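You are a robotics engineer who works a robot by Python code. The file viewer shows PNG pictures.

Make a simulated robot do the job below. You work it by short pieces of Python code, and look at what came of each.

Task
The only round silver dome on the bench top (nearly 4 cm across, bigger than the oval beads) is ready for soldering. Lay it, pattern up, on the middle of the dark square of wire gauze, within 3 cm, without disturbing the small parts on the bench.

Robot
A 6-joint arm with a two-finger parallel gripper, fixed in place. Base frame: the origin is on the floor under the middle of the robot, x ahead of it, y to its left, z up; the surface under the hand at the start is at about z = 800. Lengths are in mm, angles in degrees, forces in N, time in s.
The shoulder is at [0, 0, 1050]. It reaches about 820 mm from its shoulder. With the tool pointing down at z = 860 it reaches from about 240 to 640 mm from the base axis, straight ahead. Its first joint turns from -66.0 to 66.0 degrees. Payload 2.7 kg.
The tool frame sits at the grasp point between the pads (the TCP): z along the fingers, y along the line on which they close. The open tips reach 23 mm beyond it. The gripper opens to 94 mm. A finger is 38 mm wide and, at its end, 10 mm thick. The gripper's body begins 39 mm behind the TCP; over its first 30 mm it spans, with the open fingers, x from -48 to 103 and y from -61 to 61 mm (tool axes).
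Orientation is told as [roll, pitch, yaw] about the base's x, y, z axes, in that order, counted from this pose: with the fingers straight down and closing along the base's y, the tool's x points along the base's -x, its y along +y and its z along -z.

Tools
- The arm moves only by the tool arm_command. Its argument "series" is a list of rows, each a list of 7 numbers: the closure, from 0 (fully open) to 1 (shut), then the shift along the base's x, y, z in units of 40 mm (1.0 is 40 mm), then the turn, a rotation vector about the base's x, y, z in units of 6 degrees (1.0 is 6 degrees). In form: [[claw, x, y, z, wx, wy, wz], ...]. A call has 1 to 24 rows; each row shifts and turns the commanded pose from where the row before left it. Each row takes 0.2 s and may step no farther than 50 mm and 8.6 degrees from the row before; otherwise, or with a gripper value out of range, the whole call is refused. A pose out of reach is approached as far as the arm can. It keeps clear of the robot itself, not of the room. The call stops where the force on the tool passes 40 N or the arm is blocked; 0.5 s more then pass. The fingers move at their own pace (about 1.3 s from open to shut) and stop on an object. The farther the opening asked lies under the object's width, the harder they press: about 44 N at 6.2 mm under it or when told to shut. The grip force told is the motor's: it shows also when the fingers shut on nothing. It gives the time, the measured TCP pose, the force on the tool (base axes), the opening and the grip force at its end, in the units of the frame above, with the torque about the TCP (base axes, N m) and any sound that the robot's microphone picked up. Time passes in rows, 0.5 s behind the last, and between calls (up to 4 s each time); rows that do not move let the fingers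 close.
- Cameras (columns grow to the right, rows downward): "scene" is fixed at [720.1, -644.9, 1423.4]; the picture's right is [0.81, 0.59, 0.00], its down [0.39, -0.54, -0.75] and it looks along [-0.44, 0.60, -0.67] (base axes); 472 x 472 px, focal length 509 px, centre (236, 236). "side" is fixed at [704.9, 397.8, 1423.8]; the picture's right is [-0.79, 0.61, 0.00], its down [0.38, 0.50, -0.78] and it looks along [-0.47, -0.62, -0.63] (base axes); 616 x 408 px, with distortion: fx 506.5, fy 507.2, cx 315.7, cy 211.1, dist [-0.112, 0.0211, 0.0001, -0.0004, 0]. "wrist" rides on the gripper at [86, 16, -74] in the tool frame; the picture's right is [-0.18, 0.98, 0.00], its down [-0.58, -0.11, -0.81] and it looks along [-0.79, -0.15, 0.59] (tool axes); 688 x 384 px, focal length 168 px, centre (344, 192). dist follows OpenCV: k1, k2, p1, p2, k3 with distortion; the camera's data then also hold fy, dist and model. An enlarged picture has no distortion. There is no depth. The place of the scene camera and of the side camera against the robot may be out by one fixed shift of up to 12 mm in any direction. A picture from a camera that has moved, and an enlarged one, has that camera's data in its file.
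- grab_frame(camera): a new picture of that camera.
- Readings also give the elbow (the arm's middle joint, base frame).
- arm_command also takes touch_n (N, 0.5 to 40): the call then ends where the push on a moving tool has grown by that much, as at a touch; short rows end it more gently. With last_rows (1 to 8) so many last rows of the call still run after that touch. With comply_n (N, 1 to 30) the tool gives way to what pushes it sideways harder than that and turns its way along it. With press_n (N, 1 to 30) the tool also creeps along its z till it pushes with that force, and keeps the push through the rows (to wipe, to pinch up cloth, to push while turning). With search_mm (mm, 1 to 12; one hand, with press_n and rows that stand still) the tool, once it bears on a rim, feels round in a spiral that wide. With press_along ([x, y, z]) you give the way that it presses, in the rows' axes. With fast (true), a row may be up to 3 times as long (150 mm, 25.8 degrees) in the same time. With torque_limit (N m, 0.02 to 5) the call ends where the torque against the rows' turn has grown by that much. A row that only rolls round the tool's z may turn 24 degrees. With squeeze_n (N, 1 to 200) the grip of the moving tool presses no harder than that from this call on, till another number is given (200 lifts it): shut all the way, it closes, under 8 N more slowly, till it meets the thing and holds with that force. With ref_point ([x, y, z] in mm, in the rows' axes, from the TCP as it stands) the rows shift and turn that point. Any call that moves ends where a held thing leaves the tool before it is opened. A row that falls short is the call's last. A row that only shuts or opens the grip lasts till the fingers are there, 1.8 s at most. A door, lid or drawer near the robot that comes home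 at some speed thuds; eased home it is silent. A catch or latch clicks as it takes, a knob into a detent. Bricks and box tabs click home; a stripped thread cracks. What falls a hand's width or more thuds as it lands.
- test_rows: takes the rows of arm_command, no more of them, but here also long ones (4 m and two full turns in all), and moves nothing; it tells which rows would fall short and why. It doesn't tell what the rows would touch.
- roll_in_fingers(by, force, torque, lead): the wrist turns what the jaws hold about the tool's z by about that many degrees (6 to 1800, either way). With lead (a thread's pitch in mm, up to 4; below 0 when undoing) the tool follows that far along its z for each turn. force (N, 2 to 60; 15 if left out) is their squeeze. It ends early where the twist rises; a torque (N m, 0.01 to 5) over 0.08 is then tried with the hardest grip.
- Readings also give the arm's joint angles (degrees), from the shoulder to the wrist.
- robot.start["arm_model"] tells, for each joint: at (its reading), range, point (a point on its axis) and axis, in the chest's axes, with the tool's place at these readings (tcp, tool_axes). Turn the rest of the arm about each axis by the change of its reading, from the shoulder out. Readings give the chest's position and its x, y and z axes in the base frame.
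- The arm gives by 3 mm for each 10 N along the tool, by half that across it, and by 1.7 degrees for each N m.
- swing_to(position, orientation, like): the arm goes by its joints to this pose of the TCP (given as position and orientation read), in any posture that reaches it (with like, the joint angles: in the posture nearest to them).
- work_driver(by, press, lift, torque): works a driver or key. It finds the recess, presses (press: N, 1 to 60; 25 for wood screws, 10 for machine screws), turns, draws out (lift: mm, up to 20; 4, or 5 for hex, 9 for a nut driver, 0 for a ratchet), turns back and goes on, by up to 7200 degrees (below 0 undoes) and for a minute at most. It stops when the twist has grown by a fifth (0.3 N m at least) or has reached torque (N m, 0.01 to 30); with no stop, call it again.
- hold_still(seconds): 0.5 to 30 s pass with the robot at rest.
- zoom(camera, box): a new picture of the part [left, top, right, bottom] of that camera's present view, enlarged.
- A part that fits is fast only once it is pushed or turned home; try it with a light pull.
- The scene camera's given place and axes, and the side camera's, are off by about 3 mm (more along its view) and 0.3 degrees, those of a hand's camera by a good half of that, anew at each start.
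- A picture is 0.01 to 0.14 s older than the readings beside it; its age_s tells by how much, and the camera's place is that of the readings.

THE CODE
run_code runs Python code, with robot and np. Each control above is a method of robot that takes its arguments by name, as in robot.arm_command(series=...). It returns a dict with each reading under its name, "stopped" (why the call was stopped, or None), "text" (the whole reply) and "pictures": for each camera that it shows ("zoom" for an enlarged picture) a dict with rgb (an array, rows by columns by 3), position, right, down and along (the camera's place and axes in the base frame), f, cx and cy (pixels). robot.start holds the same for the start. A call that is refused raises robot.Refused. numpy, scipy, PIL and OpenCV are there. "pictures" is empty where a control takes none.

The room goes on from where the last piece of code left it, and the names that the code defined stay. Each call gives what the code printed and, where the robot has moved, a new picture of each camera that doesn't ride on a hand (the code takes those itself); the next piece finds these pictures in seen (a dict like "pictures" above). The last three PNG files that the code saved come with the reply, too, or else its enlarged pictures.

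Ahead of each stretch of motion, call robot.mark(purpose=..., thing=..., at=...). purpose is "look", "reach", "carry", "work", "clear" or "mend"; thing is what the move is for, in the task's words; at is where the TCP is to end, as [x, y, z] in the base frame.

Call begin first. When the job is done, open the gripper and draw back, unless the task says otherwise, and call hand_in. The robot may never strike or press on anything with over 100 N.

Request:
begin()

```text
The code runs in /workdir/runs/start0.
time: 0.0
position: [433.9, -171.6, 1043.4]
orientation: [0.0, 0.1, 0.0]
force: [-0.3, -0.6, 0.0]
ft_torque: [0.0, -0.04, 0.02]
width: 93.9
gripper_force: 0.1
joint angles: [15.5, 25.3, 0.0, 90.0, 0.0, 64.7, -15.6]
elbow: [158.0, -46.7, 1322.1]
chest position: [-0.3, -0.5, 1050.0]
chest axes: [[1.0, -0.0002, 0.0], [0.0002, 1.0, 0.0], [0.0, 0.0, 1.0]]
at 0 s; pictures: scene, side
```

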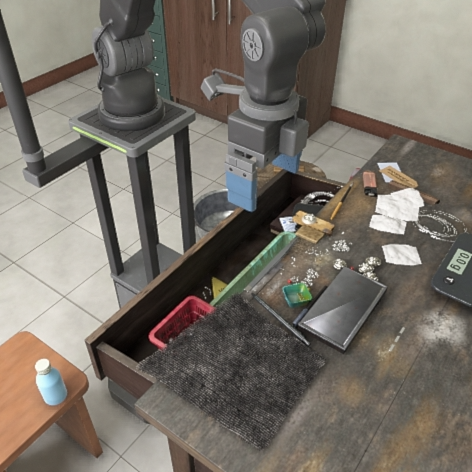

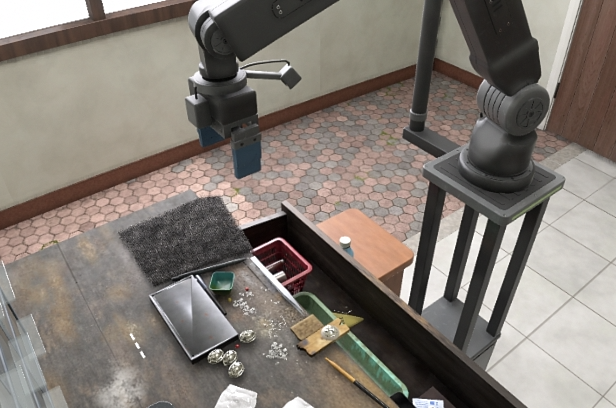

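```python
from PIL import Image
print(robot.start.keys())
print(robot.start['arm_model'])
def sv(p,n): Image.fromarray(p['rgb']).save(n)
z1=robot.zoom(camera='side',box=[190,290,370,400])['pictures']['zoom']
z2=robot.zoom(camera='scene',box=[270,190,400,320])['pictures']['zoom']
w=robot.grab_frame(camera='wrist')['pictures']
print(w.keys())
w0=list(w.values())[0]
sv(z1,'a.png');sv(z2,'b.png');sv(w0,'c.png')
for p in (z1,z2,w0): print({k:v for k,v in p.items() if k!='rgb'},p['rgb'].shape)
```

```text
dict_keys(['stopped', 'text', 'time', 'position', 'orientation', 'force', 'ft_torque', 'width', 'gripper_force', 'joint angles', 'elbow', 'chest position', 'chest axes', 'pictures', 'arm_model'])
{'at': [15.53, 25.35, 0.0, 89.95, 0.03, 64.69, -15.56], 'range': [[-64.0, 64.0], [-84.0, 118.0], [0.0, 0.0], [2.0, 147.0], [-164.0, 164.0], [-115.0, 115.0], [-172.0, 172.0]], 'point': [[0.0, 0.0, -117.0], [0.0, 0.0, 0.0], [39.6, -11.0, 86.8], [156.6, -43.5, 277.1], [257.4, -71.5, 258.9], [433.9, -171.0, 165.8], [433.9, -171.0, 100.8]], 'axis': [[0.0, 0.0, -1.0], [0.2678, 0.9635, 0.0], [0.0, 0.0, 0.0], [0.2678, 0.9635, 0.0], [0.8711, -0.2421, -0.4274], [0.268, 0.9634, 0.0005], [0.0003, 0.0004, -1.0]], 'slides': [False, False, False, False, False, False, False], 'tcp': [434.0, -171.0, -6.2], 'tool_axes': [[-1.0, -0.0003, -0.0003], [-0.0003, 1.0, 0.0004], [0.0003, 0.0004, -1.0]]}
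dict_keys(['wrist'])
{'position': array([ 704.9,  397.8, 1423.8]), 'right': array([-0.7947,  0.607 ,  0.    ]), 'down': array([ 0.3819,  0.5   , -0.7773]), 'along': array([-0.4718, -0.6177, -0.6291]), 'f': 1697.6, 'cx': 430.7, 'cy': -250.6, 'age_s': 0.056} (411, 616, 3)
{'position': array([ 720.1, -644.9, 1423.4]), 'right': array([0.8102, 0.5862, 0.    ]), 'down': array([ 0.3908, -0.5401, -0.7453]), 'along': array([-0.4369,  0.6038, -0.6667]), 'f': 1848.5, 'cx': -123.4, 'cy': 167.0, 'age_s': 0.102} (472, 472, 3)
{'position': array([ 347.7, -155.5, 1119. ]), 'right': array([1.855e-01, 9.826e-01, 7.000e-04]), 'down': array([ 0.5803, -0.1101,  0.8069]), 'along': array([ 0.793 , -0.1493, -0.5906]), 'f': 167.6, 'cx': 344.0, 'cy': 192.0, 'age_s': 0.026} (384, 688, 3)
at 0 s; pictures: a.png, b.png, c.png
```

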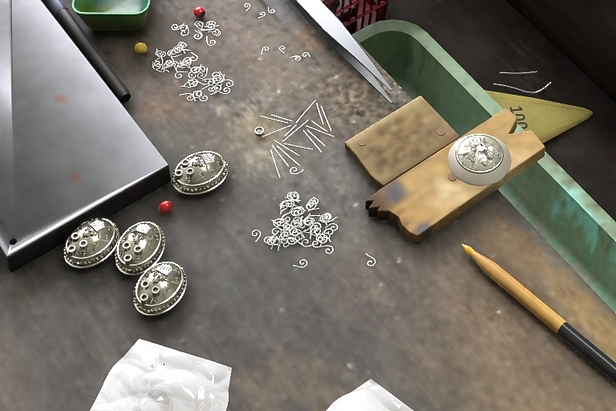

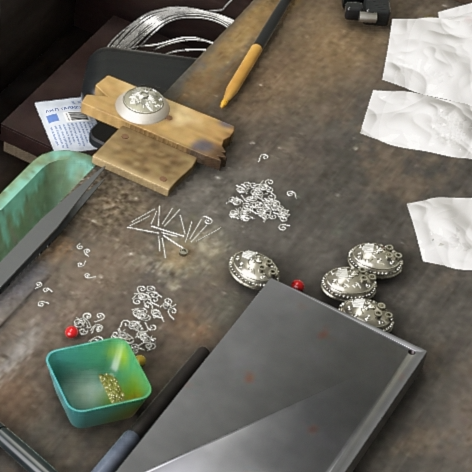

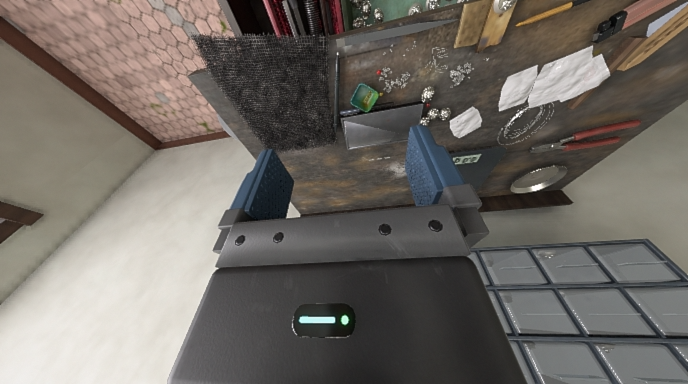

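```python
z1=robot.zoom(camera='side',box=[285,303,375,363])['pictures']['zoom']
z2=robot.zoom(camera='scene',box=[280,190,345,255])['pictures']['zoom']
z3=robot.zoom(camera='wrist',box=[430,0,550,67])['pictures']['zoom']
sv(z1,'a.png');sv(z2,'b.png');sv(z3,'c.png')
for p in (z1,z2,z3): print({k:v for k,v in p.items() if k!='rgb'},p['rgb'].shape)
```

```text
{'position': array([ 704.9,  397.8, 1423.8]), 'right': array([-0.7947,  0.607 ,  0.    ]), 'down': array([ 0.3819,  0.5   , -0.7773]), 'along': array([-0.4718, -0.6177, -0.6291]), 'f': 3387.1, 'cx': 210.9, 'cy': -615.8, 'age_s': 0.056} (411, 616, 3)
{'position': array([ 720.1, -644.9, 1423.4]), 'right': array([0.8102, 0.5862, 0.    ]), 'down': array([ 0.3908, -0.5401, -0.7453]), 'along': array([-0.4369,  0.6038, -0.6667]), 'f': 3696.9, 'cx': -319.5, 'cy': 334.0, 'age_s': 0.102} (472, 472, 3)
{'position': array([ 347.7, -155.5, 1119. ]), 'right': array([1.855e-01, 9.826e-01, 7.000e-04]), 'down': array([ 0.5803, -0.1101,  0.8069]), 'along': array([ 0.793 , -0.1493, -0.5906]), 'f': 960.8, 'cx': -492.8, 'cy': 1100.4, 'age_s': 0.026} (384, 688, 3)
at 0 s; pictures: a.png, b.png, c.png
```

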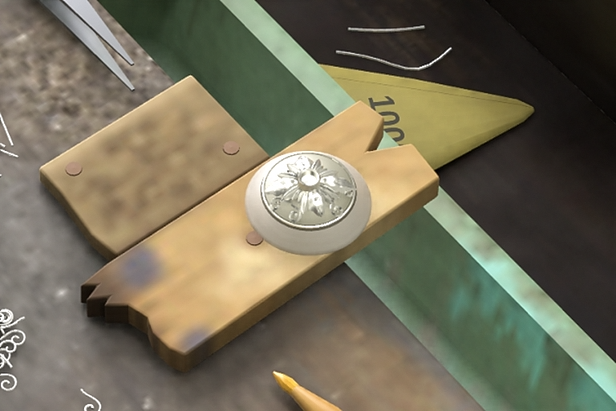

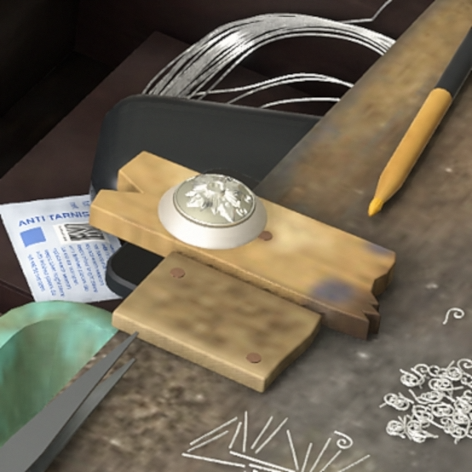

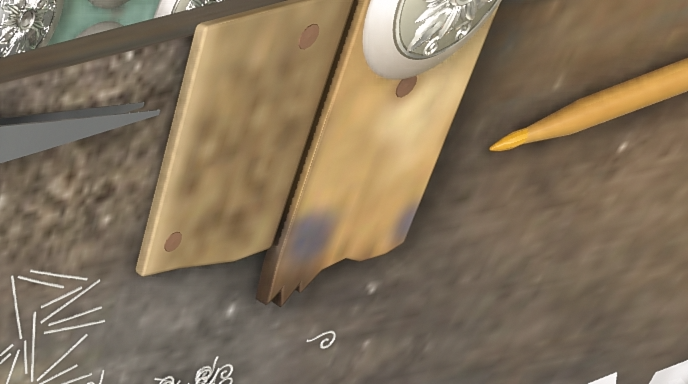

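```python
def ray(p,u,v):
    d=np.array(p['along'])+np.array(p['right'])*(u-p['cx'])/p['f']+np.array(p['down'])*(v-p['cy'])/p.get('fy',p['f'])
    return np.array(p['position'],float),d/np.linalg.norm(d)
def tri(rs):
    A=np.zeros((3,3));b=np.zeros(3)
    for o,d in rs:
        M=np.eye(3)-np.outer(d,d);A+=M;b+=M@o
    x=np.linalg.solve(A,b)
    return x.round(1),[round(float(np.linalg.norm(np.cross(x-o,d))),1) for o,d in rs]
def onz(p,u,v,z):
    o,d=ray(p,u,v);return (o+d*(z-o[2])/d[2])
def proj(p,X):
    d=np.array(X)-p['position'];z=d@p['along']
    return np.stack([p['cx']+p['f']*(d@p['right'])/z,p['cy']+p['f']*(d@p['down'])/z],-1)
P={'nailpin':[(254,238),(265,236),(406,87)],'nail1':[(231,149),(177,274),(308,37)],'nail2':[(73,169),(254,358),(173,242)],'pencil':[(275,373),(370,214),(490,150)],'dometop':[(309,178),(214,189)],'domebase':[(308,207),(213,215)],
'pinA':[(361,101),(103,190)],'pinB':[(412,144),(120,168)],'pinC':[(438,177),(145,152)],'pinD':[(184,353),(395,255),(405,242)],'notch':[(365,152),(141,192)],'platec':[(41,171),(265,380),(140,272)],'platec2':[(191,76),(113,313),(200,25)],'tweez':[(133,90),(137,331),(160,112)]}
for k,v in P.items():
    rs=[ray(p,*uv) for p,uv in zip((z1,z2,z3),v)]
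    print(k,tri(rs[:2]),tri(rs) if len(rs)>2 else '')
Z0=(z1,z2,z3)
g1=robot.zoom(camera='side',box=[105,180,270,290])['pictures']['zoom']
g2=robot.zoom(camera='scene',box=[130,270,340,480-10])['pictures']['zoom']
g3=robot.zoom(camera='wrist',box=[160,20,400,160])['pictures']['zoom']
sv(g1,'a.png');sv(g2,'b.png');sv(g3,'c.png')
```

```text
nailpin (array([415.2,  34.6, 804.8]), [0.3, 0.3]) (array([419. ,  34.5, 808.2]), [2.8, 3.9, 5.0])
nail1 (array([403.2,  10.7, 802.5]), [0.3, 0.3]) (array([407. ,  10.7, 805.8]), [2.8, 3.9, 5.1])
nail2 (array([435.2,  -6.3, 802.9]), [0.3, 0.3]) (array([438.7,  -6.3, 806.3]), [2.8, 3.8, 4.9])
pencil (array([431.4,  62.8, 800.9]), [0.4, 0.4]) (array([435. ,  62.3, 804.4]), [3.0, 3.8, 5.1])
dometop (array([399.5,  34.2, 813.2]), [0.3, 0.3]) 
domebase (array([399.9,  34.9, 804.1]), [0.5, 0.5]) 
pinA (array([374.1,  21.8, 808.7]), [0.5, 0.5]) 
pinB (array([370.8,  36.2, 805.1]), [0.4, 0.4]) 
pinC (array([372.2,  46.6, 804.6]), [0.1, 0.1]) 
pinD (array([445.4,  48.7, 803.9]), [0.1, 0.1]) (array([448.9,  48.7, 807.7]), [2.7, 3.9, 4.9])
notch (array([380.4,  31.2, 804.8]), [0.5, 0.5]) 
platec (array([441. , -10.9, 801.9]), [0.3, 0.3]) (array([444.2, -11.2, 805. ]), [2.8, 3.2, 4.6])
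platec2 (array([397.6, -11.8, 802.3]), [0.3, 0.3]) (array([401.1, -12.2, 805. ]), [2.9, 3.3, 4.8])
tweez (array([409.1, -16.4, 803.7]), [2.4, 2.4]) (array([413. , -16.9, 806.9]), [2.8, 5.3, 5.3])
at 0 s; pictures: a.png, b.png, c.png
```

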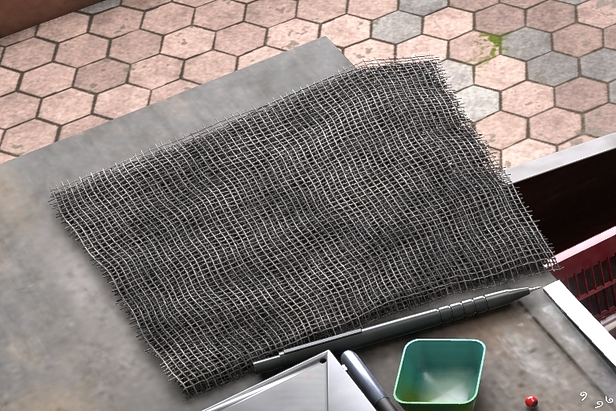

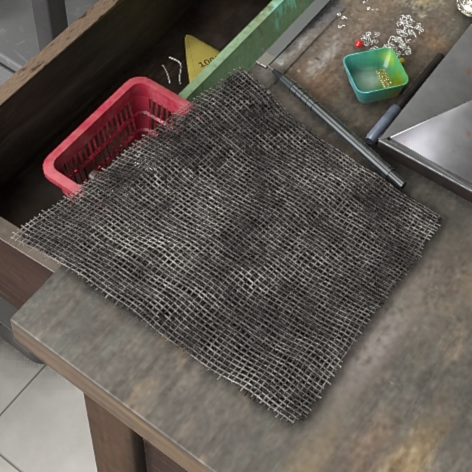

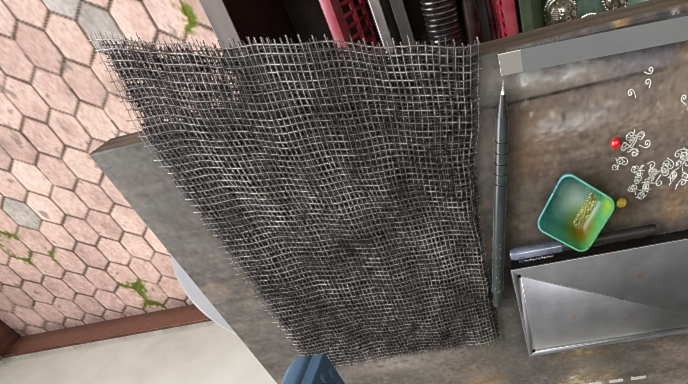

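```python
G={'c1':[(558,270),(243,68),(480,42)],'c2':[(440,57),(15,235),(98,38)],'c3':[(50,190),(297,424),(305,368)],'c4':[(187,398),(442,220),(499,342)],
'red':[(531,401),(359,43),(615,143)],'pen':[(539,289),(271,68),(502,84)],'benchc':[(326,37),(12,319),(92,153)]}
res={}
for k,v in G.items():
    rs=[ray(p,*uv) for p,uv in zip((g1,g2,g3),v)]
    X=tri(rs[:2]);print(k,X,tri(rs));res[k]=(X[0],rs[2])
for k in ('nailpin','nail1','nail2','pencil','platec2'):
    rs=[ray(p,*uv) for p,uv in zip(Z0,P[k])];res[k]=(tri(rs[:2])[0],rs[2])
use=['red','benchc','nailpin','nail1','nail2','pencil','platec2']
print(tri([(res[k][1][0]-res[k][0],res[k][1][1]) for k in use]))
print(np.mean([res[k][0] for k in ('c1','c2','c3','c4')],0))
d1=robot.zoom(camera='side',box=[312,319,348,343])['pictures']['zoom']
d2=robot.zoom(camera='scene',box=[296,206,322,232])['pictures']['zoom']
sv(d1,'a.png');sv(d2,'b.png')
```

```text
c1 (array([ 394.8, -188.6,  797.9]), [0.6, 0.6]) (array([ 398.4, -187.6,  800.6]), [2.3, 3.9, 5.0])
c2 (array([ 353.2, -385.4,  789.7]), [1.2, 1.2]) (array([ 358.7, -384.1,  793.2]), [5.5, 3.6, 7.2])
c3 (array([ 574.1, -388.7,  805. ]), [0.7, 0.7]) (array([ 575.6, -388.5,  807.8]), [2.8, 1.4, 3.0])
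c4 (array([ 574.2, -219.4,  797.8]), [0.2, 0.2]) (array([ 578. , -218.2,  803.9]), [4.6, 5.1, 7.1])
red (array([ 451.6, -120.3,  801.1]), [0.4, 0.4]) (array([ 454.9, -120.1,  804.4]), [2.8, 3.6, 4.8])
pen (array([ 412. , -179.1,  801.6]), [0.4, 0.4]) (array([ 415.8, -178.8,  804.7]), [3.6, 3.1, 5.1])
benchc (array([ 398.9, -432.4,  797.7]), [0.2, 0.2]) (array([ 402.8, -430.7,  800. ]), [3.3, 3.6, 5.6])
(array([9.3, 1.8, 1. ]), [0.7, 0.4, 0.6, 0.4, 0.4, 0.4, 1.2])
[ 474.075 -295.525  797.6  ]
at 0 s; pictures: a.png, b.png
```

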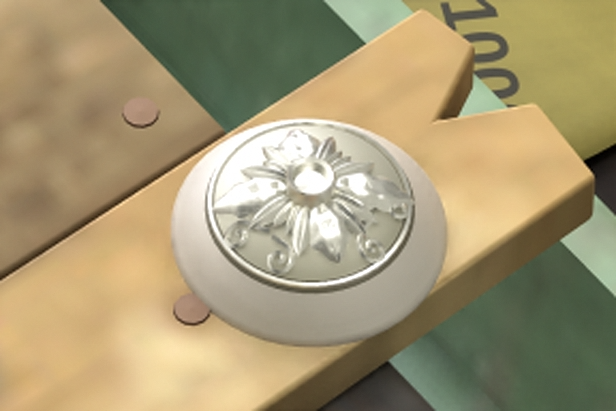

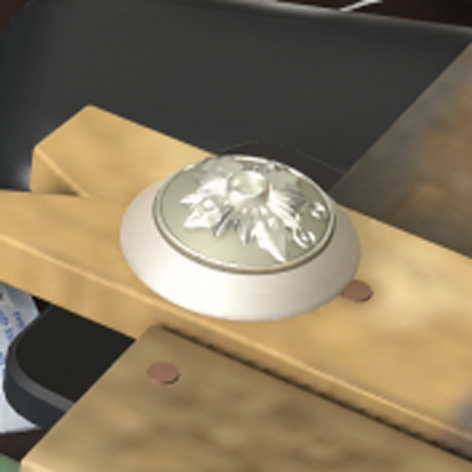

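```python
a=robot.zoom(camera='wrist',box=[420,0,688,220])['pictures']['zoom']
b=robot.zoom(camera='scene',box=[322,130,472,330])['pictures']['zoom']
c=robot.zoom(camera='wrist',box=[320,0,500,150])['pictures']['zoom']
sv(a,'a.png');sv(b,'b.png');sv(c,'c.png')
```

```text
at 0 s; pictures: a.png, b.png, c.png
```

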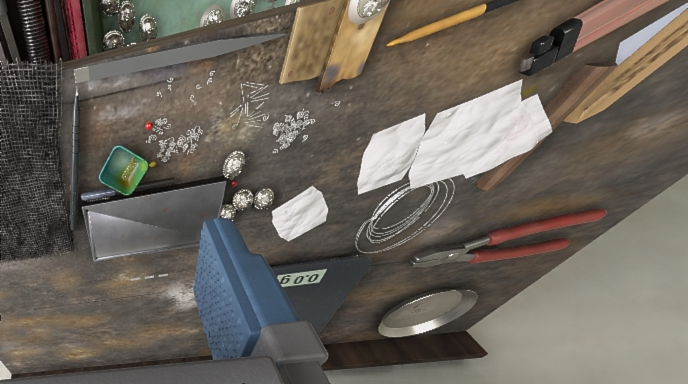

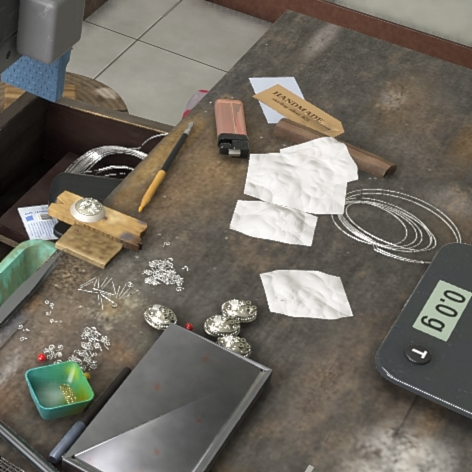

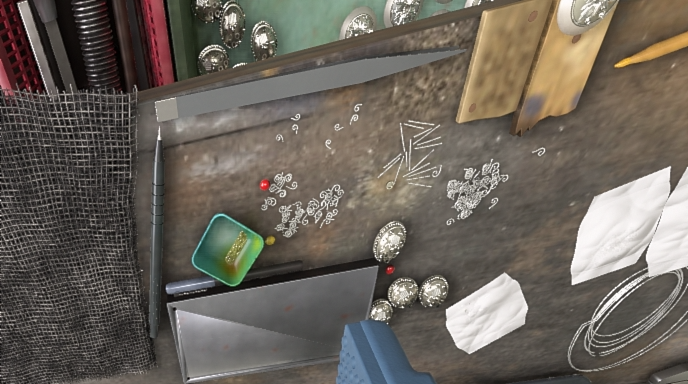

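```python
import cv2
from scipy.optimize import least_squares
def ortho(p,z,x0,x1,y0,y1,s=8,shift=(0,0,0)):
    xs=np.arange(x0,x1,1/s);ys=np.arange(y1,y0,-1/s)
    X,Y=np.meshgrid(xs,ys);W=np.stack([X,Y,np.full_like(X,z)],-1)-np.array(shift)
    uv=proj(p,W).astype(np.float32)
    im=cv2.remap(p['rgb'],uv[...,0],uv[...,1],cv2.INTER_CUBIC).copy()
    for x in range(int(np.ceil(x0/10))*10,int(x1),10):
        u=int((x-x0)*s);cv2.line(im,(u,0),(u,8),(255,0,0),1);cv2.putText(im,str(x),(u-12,20),0,0.4,(255,0,0),1)
    for y in range(int(np.ceil(y0/10))*10,int(y1),10):
        v=int((y1-y)*s);cv2.line(im,(0,v),(8,v),(255,0,0),1);cv2.putText(im,str(y),(10,v+4),0,0.4,(255,0,0),1)
    return im
Image.fromarray(ortho(Z0[0],804.6,360,460,-20,70)).save('a.png')
Image.fromarray(ortho(Z0[1],804.6,360,460,-20,70)).save('b.png')
def fitc(obs,x0):
    def r(q):
        return [np.linalg.norm(onz(p,u,v,q[2])[:2]-q[:2])-q[3] for p,pts in obs for u,v in pts]
    s=least_squares(r,x0);return s.x.round(2),np.abs(s.fun).max().round(2)
print('rim',fitc([(d1,[(172,225),(180,268),(210,310),(260,338),(310,346),(370,335),(420,300),(445,255),(447,230)]),(d2,[(120,240),(130,272),(170,304),(240,320),(300,313),(340,291),(360,250)])],[400,35,804,14]))
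print('ring',fitc([(d1,[(206,203),(225,255),(270,285),(310,291),(360,281),(400,250),(415,208),(310,120),(240,140),(385,145)]),(d2,[(153,210),(170,246),(210,268),(250,273),(300,263),(334,220),(245,155)])],[400,35,809,10]))
print('top',tri([ray(d1,311,176),ray(d2,248,184)]))
```

```text
rim (array([399.67,  34.35, 804.84,  14.15]), np.float64(0.5))
ring (array([399.76,  34.49, 809.33,  10.76]), np.float64(0.47))
top (array([399.8,  34.4, 813.9]), [0.2, 0.2])
at 0 s; pictures: a.png, b.png
```

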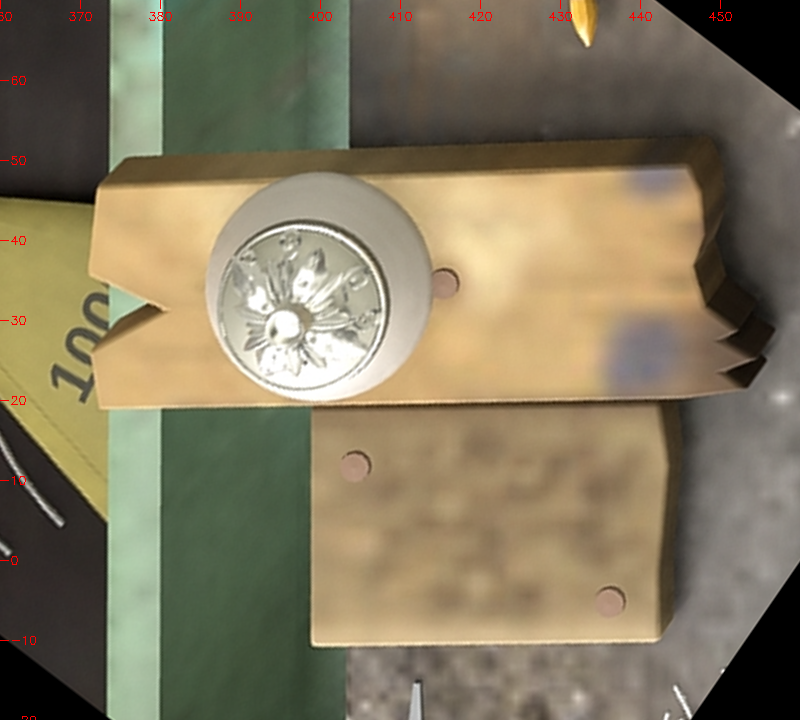

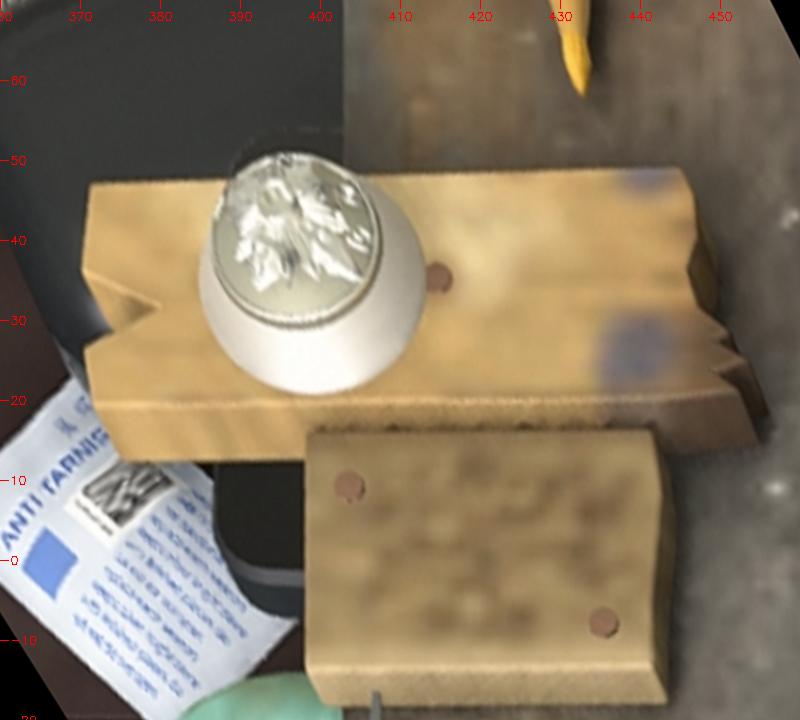

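```python
a=robot.zoom(camera='wrist',box=[210,100,490,256])['pictures']['zoom']
b=robot.zoom(camera='scene',box=[215,130,310,225])['pictures']['zoom']
c=robot.zoom(camera='side',box=[170,105,290,185])['pictures']['zoom']
sv(a,'a.png');sv(b,'b.png');sv(c,'c.png');F=(a,b,c)
```

```text
at 0 s; pictures: a.png, b.png, c.png
```

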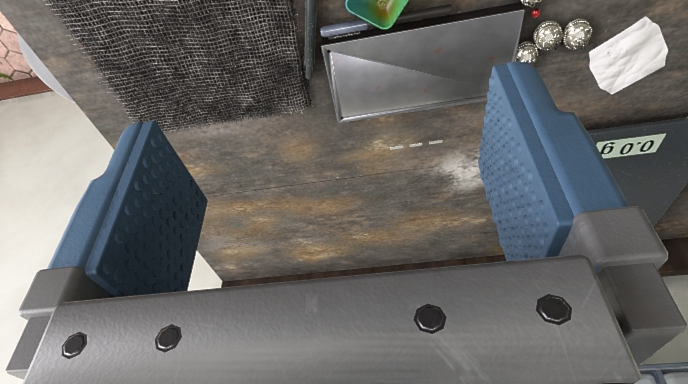

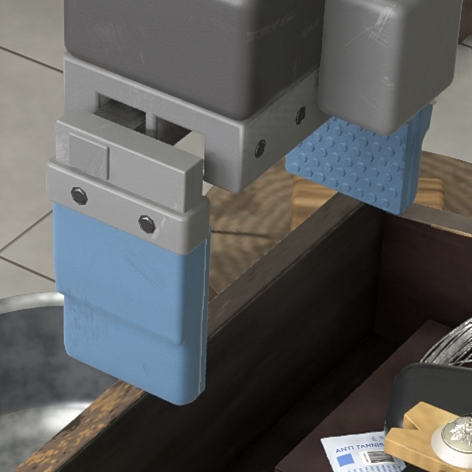

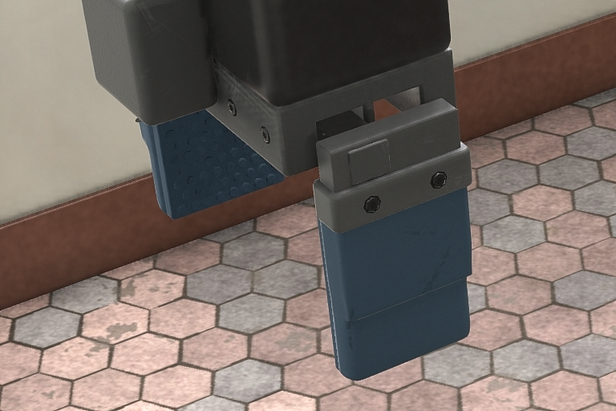

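```python
from scipy.spatial.transform import Rotation as Rot
SH=np.array([9.3,1.8,1.3])
T=np.array(robot.start['position'])
for p,n in zip(F,'abc'):
    im=p['rgb'].copy()
    for sy in (-1,1):
        c=np.array([T+[sx*19,sy*yy,-23] for sx,yy in ((-1,47),(1,47),(1,57),(-1,57))])
        uv=proj(p,c-(SH if n!='a' else 0))
        cv2.polylines(im,[uv.round().astype(np.int32)],True,(255,0,0),1)
    Image.fromarray(im).save(n+'.png')
for yaw in (60,90,-60,-90):
    print(yaw,robot.test_rows(series=[[0.5,(409-434)/40,(36+171.6)/40,(860-1043)/40,0,0,yaw/6]])['text'])
```

```text
60 every row is in reach
90 every row is in reach
-60 every row is in reach
-90 every row is in reach
at 0 s; pictures: scene, side, a.png, b.png, c.png
```

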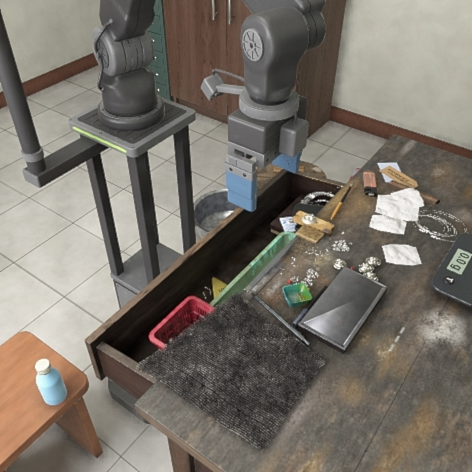

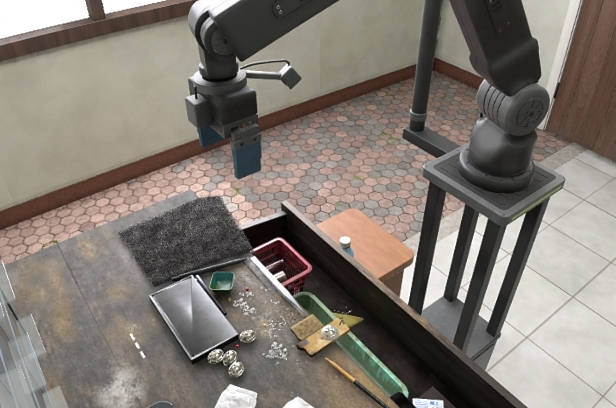

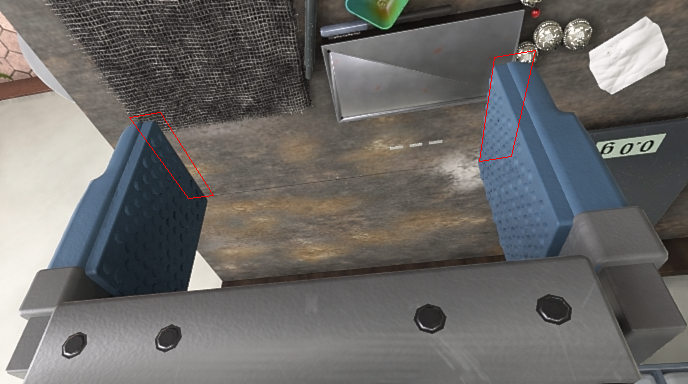

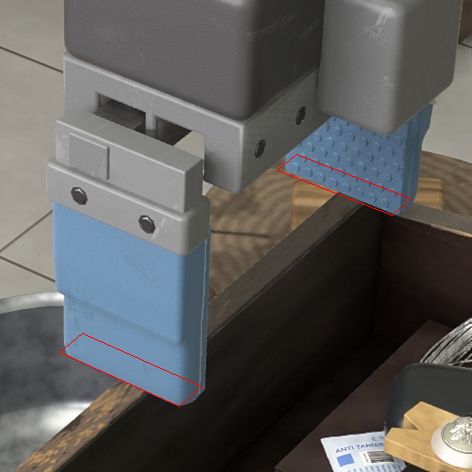

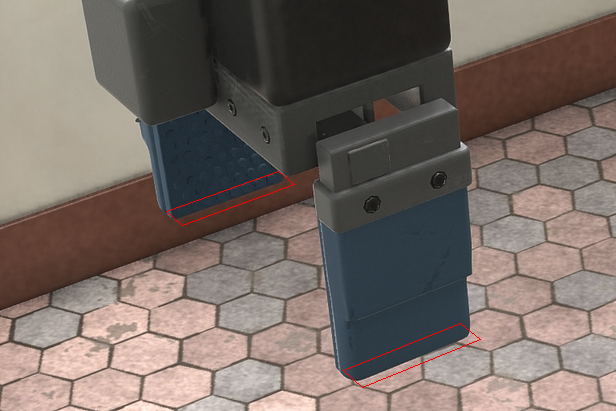

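```python
def ease(t): return 0.5-0.5*np.cos(np.pi*np.clip(t,0,1))
def rows_from(pts,yaws,claws):
    pts=np.array(pts);out=[]
    for i in range(1,len(pts)):
        d=(pts[i]-pts[i-1])/40
        out.append([float(claws[i]),*map(float,d),0,0,float(yaws[i]-yaws[i-1])/6])
    return out
def bez(C,s):
    C=[np.array(c,float) for c in C]
    while len(C)>1: C=[a*(1-s)+b*s for a,b in zip(C[:-1],C[1:])]
    return C[0]
OPEN=1-42/94
goal=np.array([409,36,858.])
n=11;s=ease(np.arange(n+1)/n)
pts=[bez([T,[409,36,950],goal],k) for k in s]
rows=rows_from(pts,45*s,OPEN*np.clip(np.arange(n+1)/6,0,1))
print(np.round([np.linalg.norm(r[1:4])*40 for r in rows],1))
robot.mark(purpose='reach',thing='round silver dome',at=[409,36,829])
r=robot.arm_command(series=rows);print(r['text'])
w=robot.grab_frame(camera='wrist')['pictures']['wrist']
u,v=proj(w,[409,36,808]);print(u,v)
wz=robot.zoom(camera='wrist',box=[int(u-58),int(v-32),int(u+58),int(v+33)])['pictures']['zoom']
sz=robot.zoom(camera='side',box=[275,285,385,358])['pictures']['zoom']
sv(w,'a.png');sv(wz,'b.png');sv(sz,'c.png')
```

```text
[ 9.2 26.  38.2 44.4 44.5 39.8 32.6 25.  17.9 11.   3.7]
time: 2.6
position: [409.2, 37.8, 857.5]
orientation: [0.0, 0.1, 44.9]
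force: [-0.2, -0.4, -0.7]
ft_torque: [0.01, 0.02, -0.02]
width: 41.7
gripper_force: 0.1
joint angles: [-12.1, 37.1, 0.0, 111.3, -0.2, 31.6, -32.6]
elbow: [210.6, 45.8, 1287.1]
joints allow a turn about the tool's z of: [200.0, -140.0]
chest position: [-0.3, -0.5, 1050.0]
chest axes: [[1.0, 0.0, 0.0], [0.0, 1.0, 0.0], [0.0, 0.0, 1.0]]
342.70892309132057 136.15765990959528
at 3 s; pictures: scene, side, a.png, b.png, c.png
```

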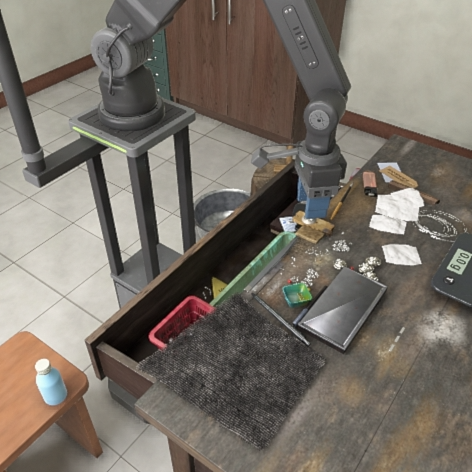

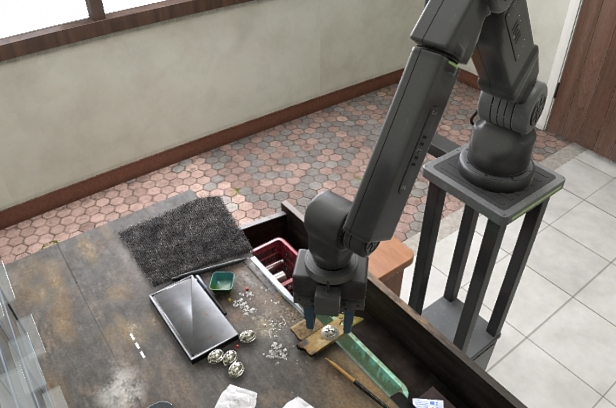

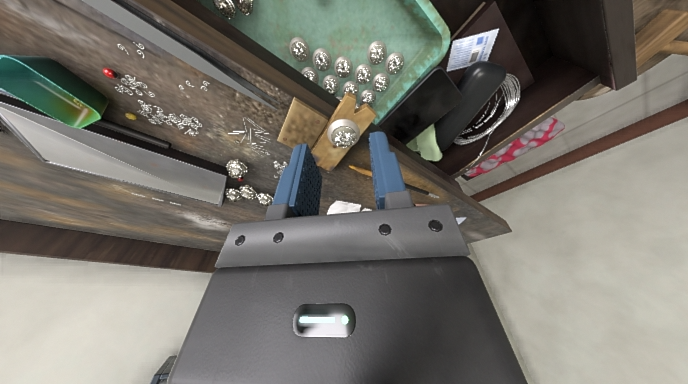

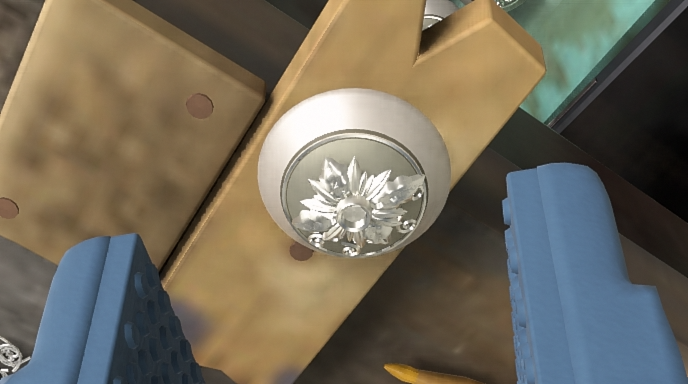

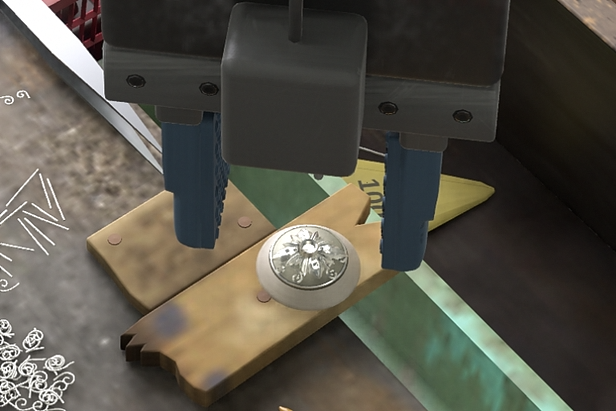

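```python
W={'nailpin':(301,249),'nail1':(199,105),'nail2':(7,208),'pencil':(385,367)}
for k,uv in W.items():
    print(k,tri([ray(wz,*uv),res[k][1]]),res[k][0],onz(wz,*uv,res[k][0][2]+1.3)-res[k][0])
print(tri([(res[k][1][0]-res[k][0],res[k][1][1]) for k in use]+[(ray(wz,*uv)[0]-res[k][0],ray(wz,*uv)[1]) for k,uv in W.items()]))
rim=[(258,172),(266,136),(290,108),(320,93),(355,88),(395,96),(425,117),(445,148),(451,180),(268,212),(440,218)]
for z in (804,806,808):
    q=least_squares(lambda q:[np.linalg.norm(onz(wz,u,v,z)[:2]-q[:2])-q[2] for u,v in rim],[409,36,14]);print(z,q.x.round(2),np.abs(q.fun).max().round(2),onz(wz,353,216,z+9.2).round(1))
```

```text
nailpin (array([425. ,  37.7, 804.1]), [0.4, 0.4]) [415.2  34.6 804.8] [8.10670089 2.01560693 1.3       ]
nail1 (array([412.6,  13. , 802.8]), [0.3, 0.3]) [403.2  10.7 802.5] [8.6127899  1.90091581 1.3       ]
nail2 (array([444.7,  -3.9, 803.1]), [0.2, 0.2]) [435.2  -6.3 802.9] [8.3820314  2.19241219 1.3       ]
pencil (array([441.6,  66.1, 800.3]), [0.0, 0.0]) [431.4  62.8 800.9] [8.63682307 2.15244005 1.3       ]
(array([9.3, 2.1, 0.6]), [1.0, 0.3, 0.6, 0.4, 0.4, 0.5, 1.2, 0.7, 0.2, 0.3, 0.5])
804 [409.46  37.34  14.58] 0.35 [409.2  37.  813.2]
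806 [408.31  36.57  14.36] 0.35 [407.9  36.2 815.2]
808 [407.16  35.8   14.13] 0.34 [406.7  35.3 817.2]
at 3 s; pictures: none, as the robot has not moved
```

```python
dz=[3,5,5,5,4,2.5,1.5]+[0.6]*10
rows=[[OPEN,(-0.1/40 if i<3 else 0),(-0.25/40 if i<3 else 0),-d/40,0,0,0] for i,d in enumerate(dz)]
robot.mark(purpose='reach',thing='round silver dome',at=[408.8,36.8,828.5])
r=robot.arm_command(series=rows,touch_n=2);print(r['text'])
wz=robot.zoom(camera='wrist',box=[270,120,420,204])['pictures']['zoom']
sz=robot.zoom(camera='side',box=[275,295,385,368])['pictures']['zoom']
cz=robot.zoom(camera='scene',box=[275,180,355,260])['pictures']['zoom']
sv(wz,'a.png');sv(sz,'b.png');sv(cz,'c.png')
```

```text
time: 5.8
position: [408.3, 36.3, 829.6]
orientation: [-0.1, 0.1, 44.8]
force: [0.6, -0.9, -0.4]
ft_torque: [0.01, -0.01, 0.0]
width: 41.7
gripper_force: 0.1
joint angles: [-11.9, 41.4, 0.0, 110.8, -0.3, 27.9, -32.6]
elbow: [227.9, 46.6, 1272.9]
joints allow a turn about the tool's z of: [200.0, -140.0]
chest position: [-0.3, -0.5, 1050.0]
chest axes: [[1.0, 0.0, 0.0], [0.0, 1.0, 0.0], [0.0, 0.0, 1.0]]
stopped in row 13: the force on the tool changed by as much as was asked; the commanded pose now lies on the row's line, as far along as the tool got
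at 6 s; pictures: scene, side, a.png, b.png, c.png
```

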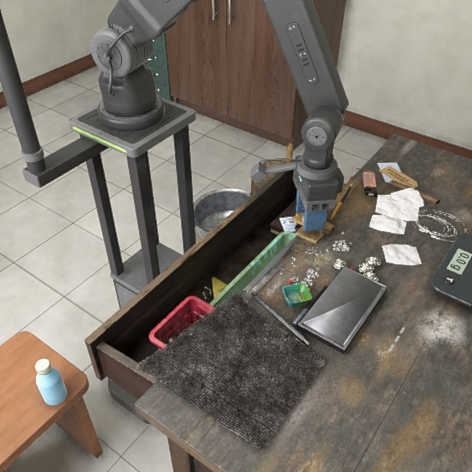

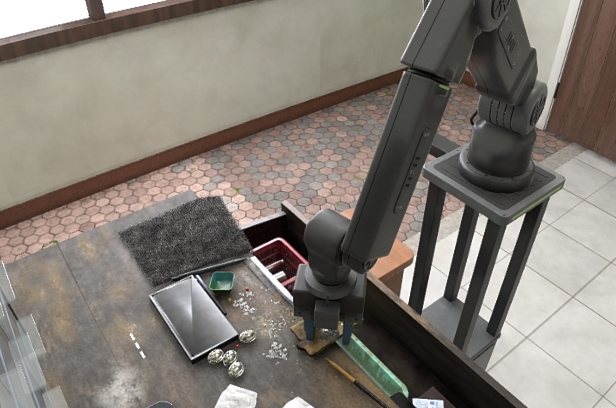

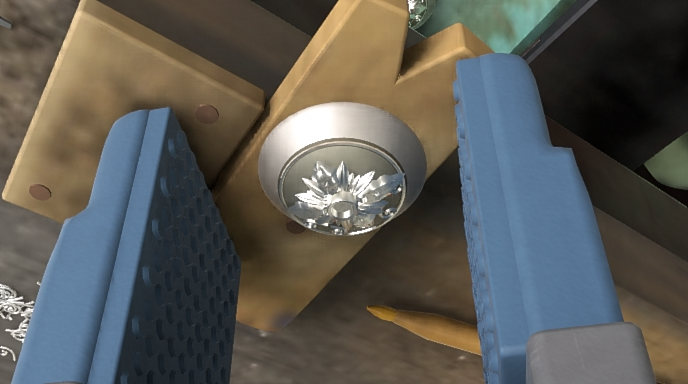

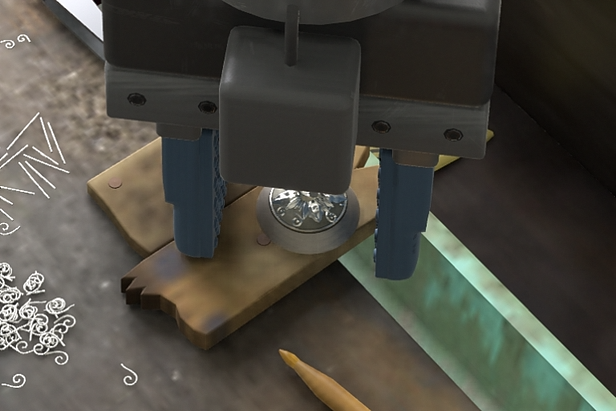

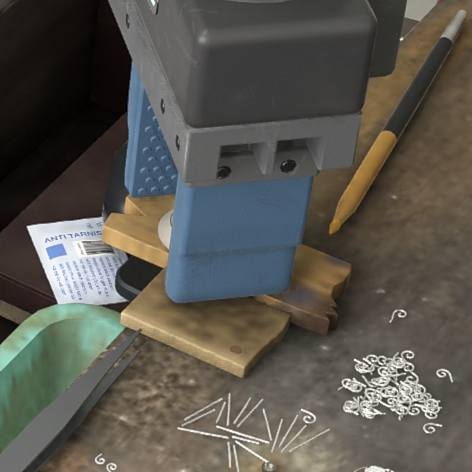

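```python
robot.mark(purpose='reach',thing='round silver dome',at=[408.3,36.3,829.2])
rows=[[1,0,0,-0.5/40,0,0,0]]+[[1,0,0,0,0,0,0]]*5
r=robot.arm_command(series=rows,squeeze_n=7);print(r['text'])
wz=robot.zoom(camera='wrist',box=[270,120,420,204])['pictures']['zoom']
sz=robot.zoom(camera='side',box=[275,295,385,368])['pictures']['zoom']
sv(wz,'a.png');sv(sz,'b.png');grip0=wz
```

```text
time: 8.5
position: [409.3, 36.2, 831.2]
orientation: [-0.2, 0.1, 44.9]
force: [-0.6, -0.6, 2.8]
mean force: [-0.54, -0.21, 2.51]
ft_torque: [0.05, 0.01, 0.0]
width: 26.4
gripper_force: 8.6
joint angles: [-11.8, 41.3, 0.0, 110.6, -0.2, 28.0, -32.9]
elbow: [227.9, 46.6, 1272.9]
joints allow a turn about the tool's z of: [200.0, -140.0]
chest position: [-0.3, -0.5, 1050.0]
chest axes: [[1.0, 0.0, 0.0], [0.0, 1.0, 0.0], [0.0, 0.0, 1.0]]
at 9 s; pictures: scene, side, a.png, b.png
```

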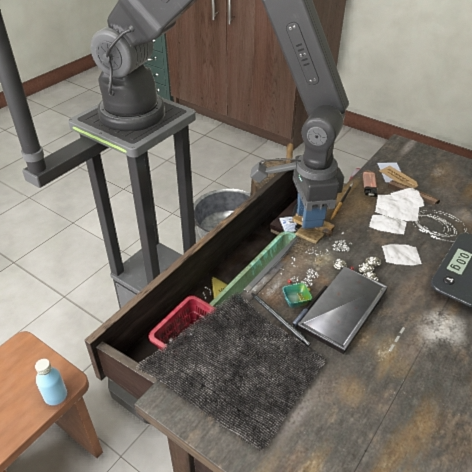

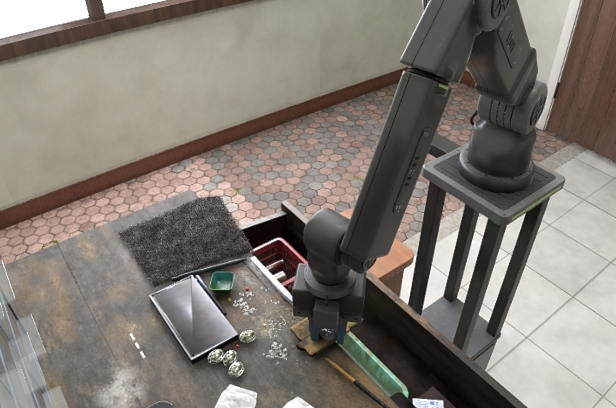

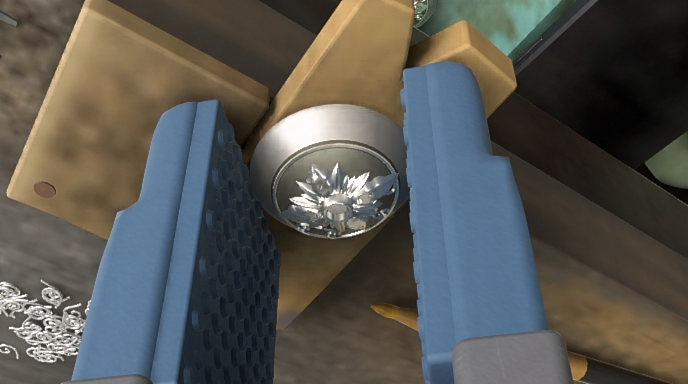

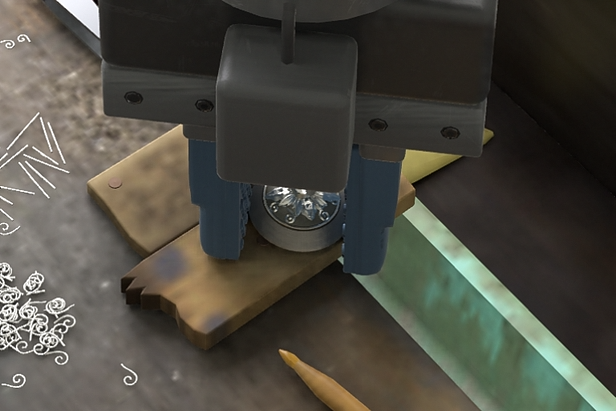

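```python
q=robot.zoom(camera='wrist',box=[270,120,420,204]);print(q['text'])
wz=q['pictures']['zoom'];print(wz['position'],grip0['position'])
r=robot.hold_still(seconds=0.5);print(r['text'])
sz=robot.zoom(camera='side',box=[300,312,360,352])['pictures']['zoom']
cz=robot.zoom(camera='scene',box=[275,180,355,260])['pictures']['zoom']
sv(wz,'a.png');sv(sz,'b.png');sv(cz,'c.png')
```

```text
4.57 times; it has an f, cx and cy of its own
[336.8 -13.  904.8] [336.8 -13.  904.8]
time: 9.0
position: [409.3, 36.2, 831.2]
orientation: [-0.2, 0.1, 44.9]
force: [-0.4, 0.5, 3.1]
mean force: [-0.64, -0.08, 2.49]
ft_torque: [0.04, 0.0, 0.03]
width: 26.4
gripper_force: 8.5
joint angles: [-11.8, 41.3, 0.0, 110.6, -0.2, 28.0, -32.9]
elbow: [227.9, 46.6, 1272.9]
chest position: [-0.3, -0.5, 1050.0]
chest axes: [[1.0, 0.0, 0.0], [0.0, 1.0, 0.0], [0.0, 0.0, 1.0]]
at 9 s; pictures: scene, side, a.png, b.png, c.png
```

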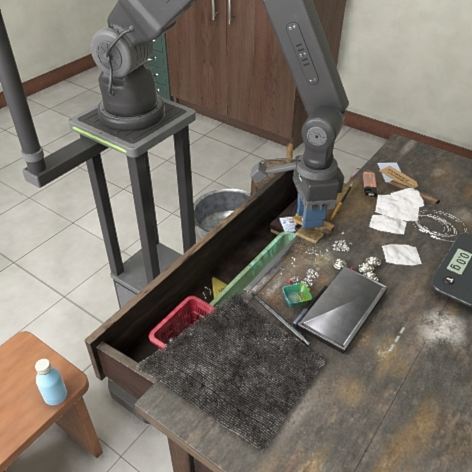

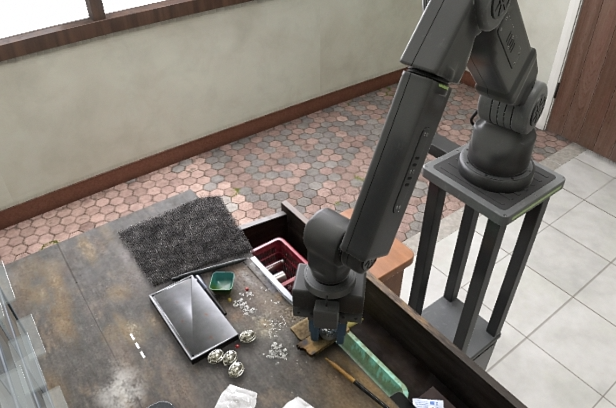

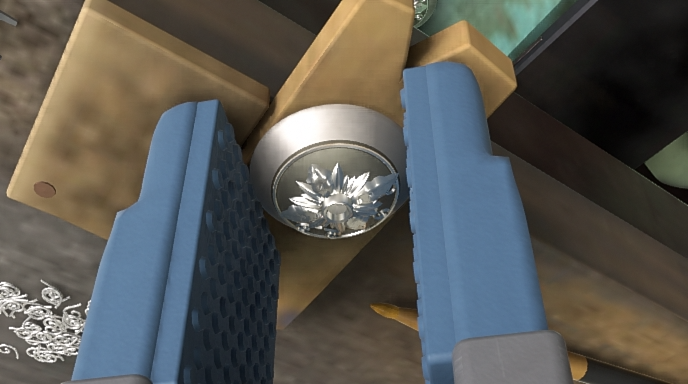

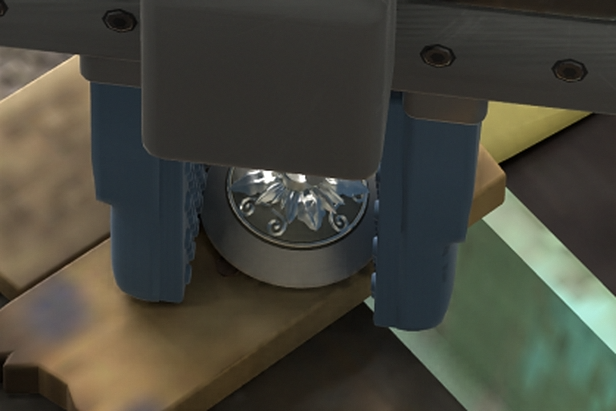

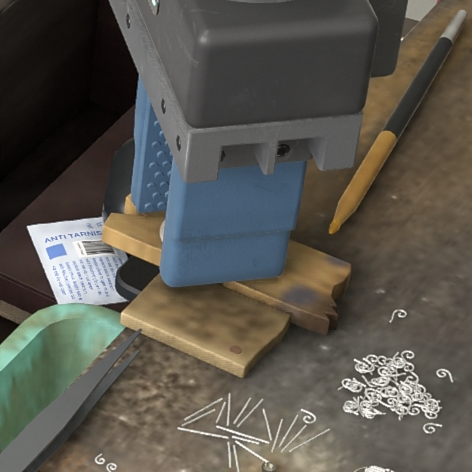

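```python
robot.mark(purpose='carry',thing='round silver dome',at=[483,-294,829])
rows=[[1,0,0,d/40,0,0,0] for d in (1,1.5,2,3,4,4)]
r=robot.arm_command(series=rows);print(r['text'])
wz=robot.zoom(camera='wrist',box=[270,120,420,204])['pictures']['zoom']
sz=robot.zoom(camera='side',box=[275,290,385,363])['pictures']['zoom']
cz=robot.zoom(camera='scene',box=[275,180,355,260])['pictures']['zoom']
sv(wz,'a.png');sv(sz,'b.png');sv(cz,'c.png')
```

```text
time: 10.4
position: [408.9, 35.4, 842.1]
orientation: [-0.2, 0.1, 44.9]
force: [-0.6, 0.2, 0.2]
ft_torque: [0.0, -0.01, 0.0]
width: 18.3
gripper_force: 0.1
joint angles: [-11.8, 39.5, 0.0, 111.1, -0.2, 29.4, -32.9]
elbow: [220.8, 48.7, 1279.2]
joints allow a turn about the tool's z of: [200.0, -140.0]
chest position: [-0.3, -0.5, 1050.0]
chest axes: [[1.0, 0.0, 0.0], [0.0, 1.0, 0.0], [0.0, 0.0, 1.0]]
stopped in row 6: the held thing left the tool; the commanded pose is now the measured one
at 11 s; pictures: scene, side, a.png, b.png, c.png
```

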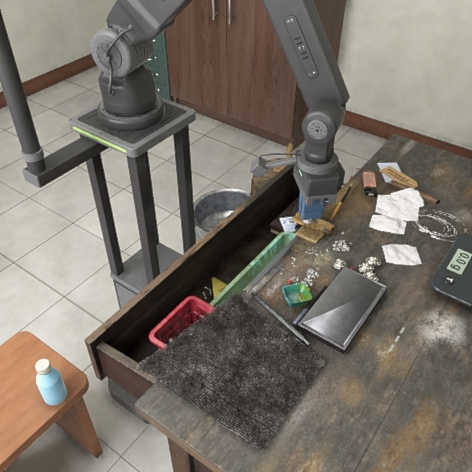

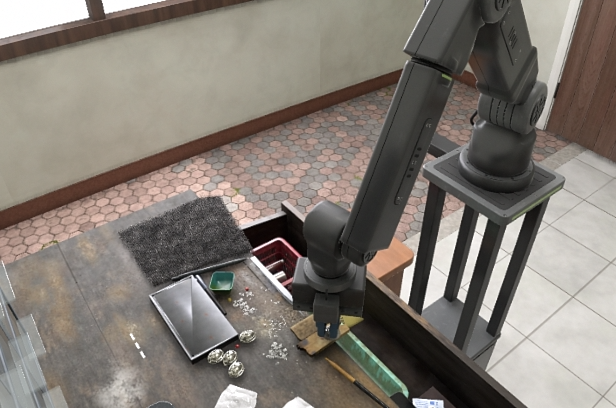

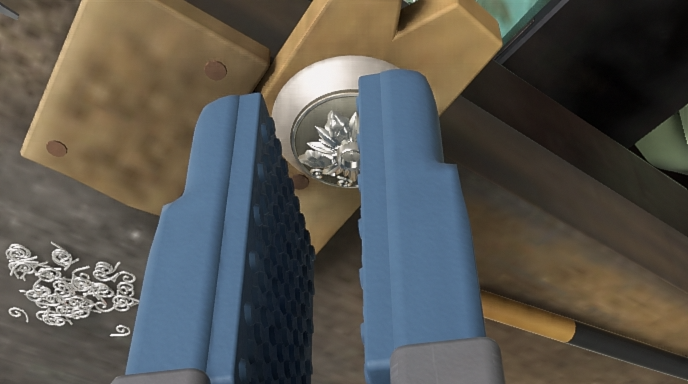

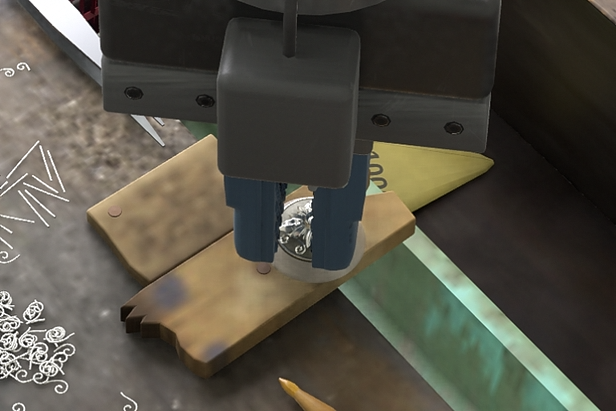

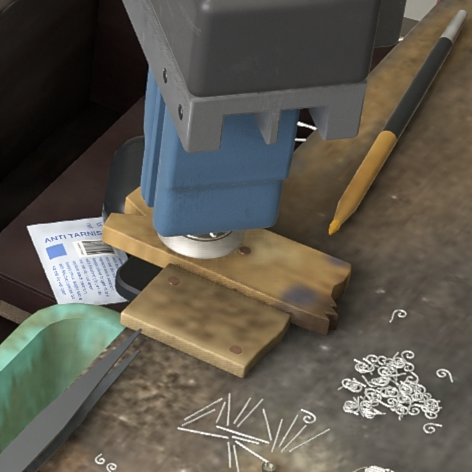

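```python
Image.fromarray(ortho(d1,804.5,368,428,12,56,s=16)).save('a.png')
Image.fromarray(ortho(d2,804.5,368,428,12,56,s=16)).save('b.png')
w2=robot.zoom(camera='wrist',box=[280,104,395,168])['pictures']['zoom']
Image.fromarray(ortho(w2,806,376,436,14,58,s=16)).save('c.png')
```

```text
at 11 s; pictures: a.png, b.png, c.png
```

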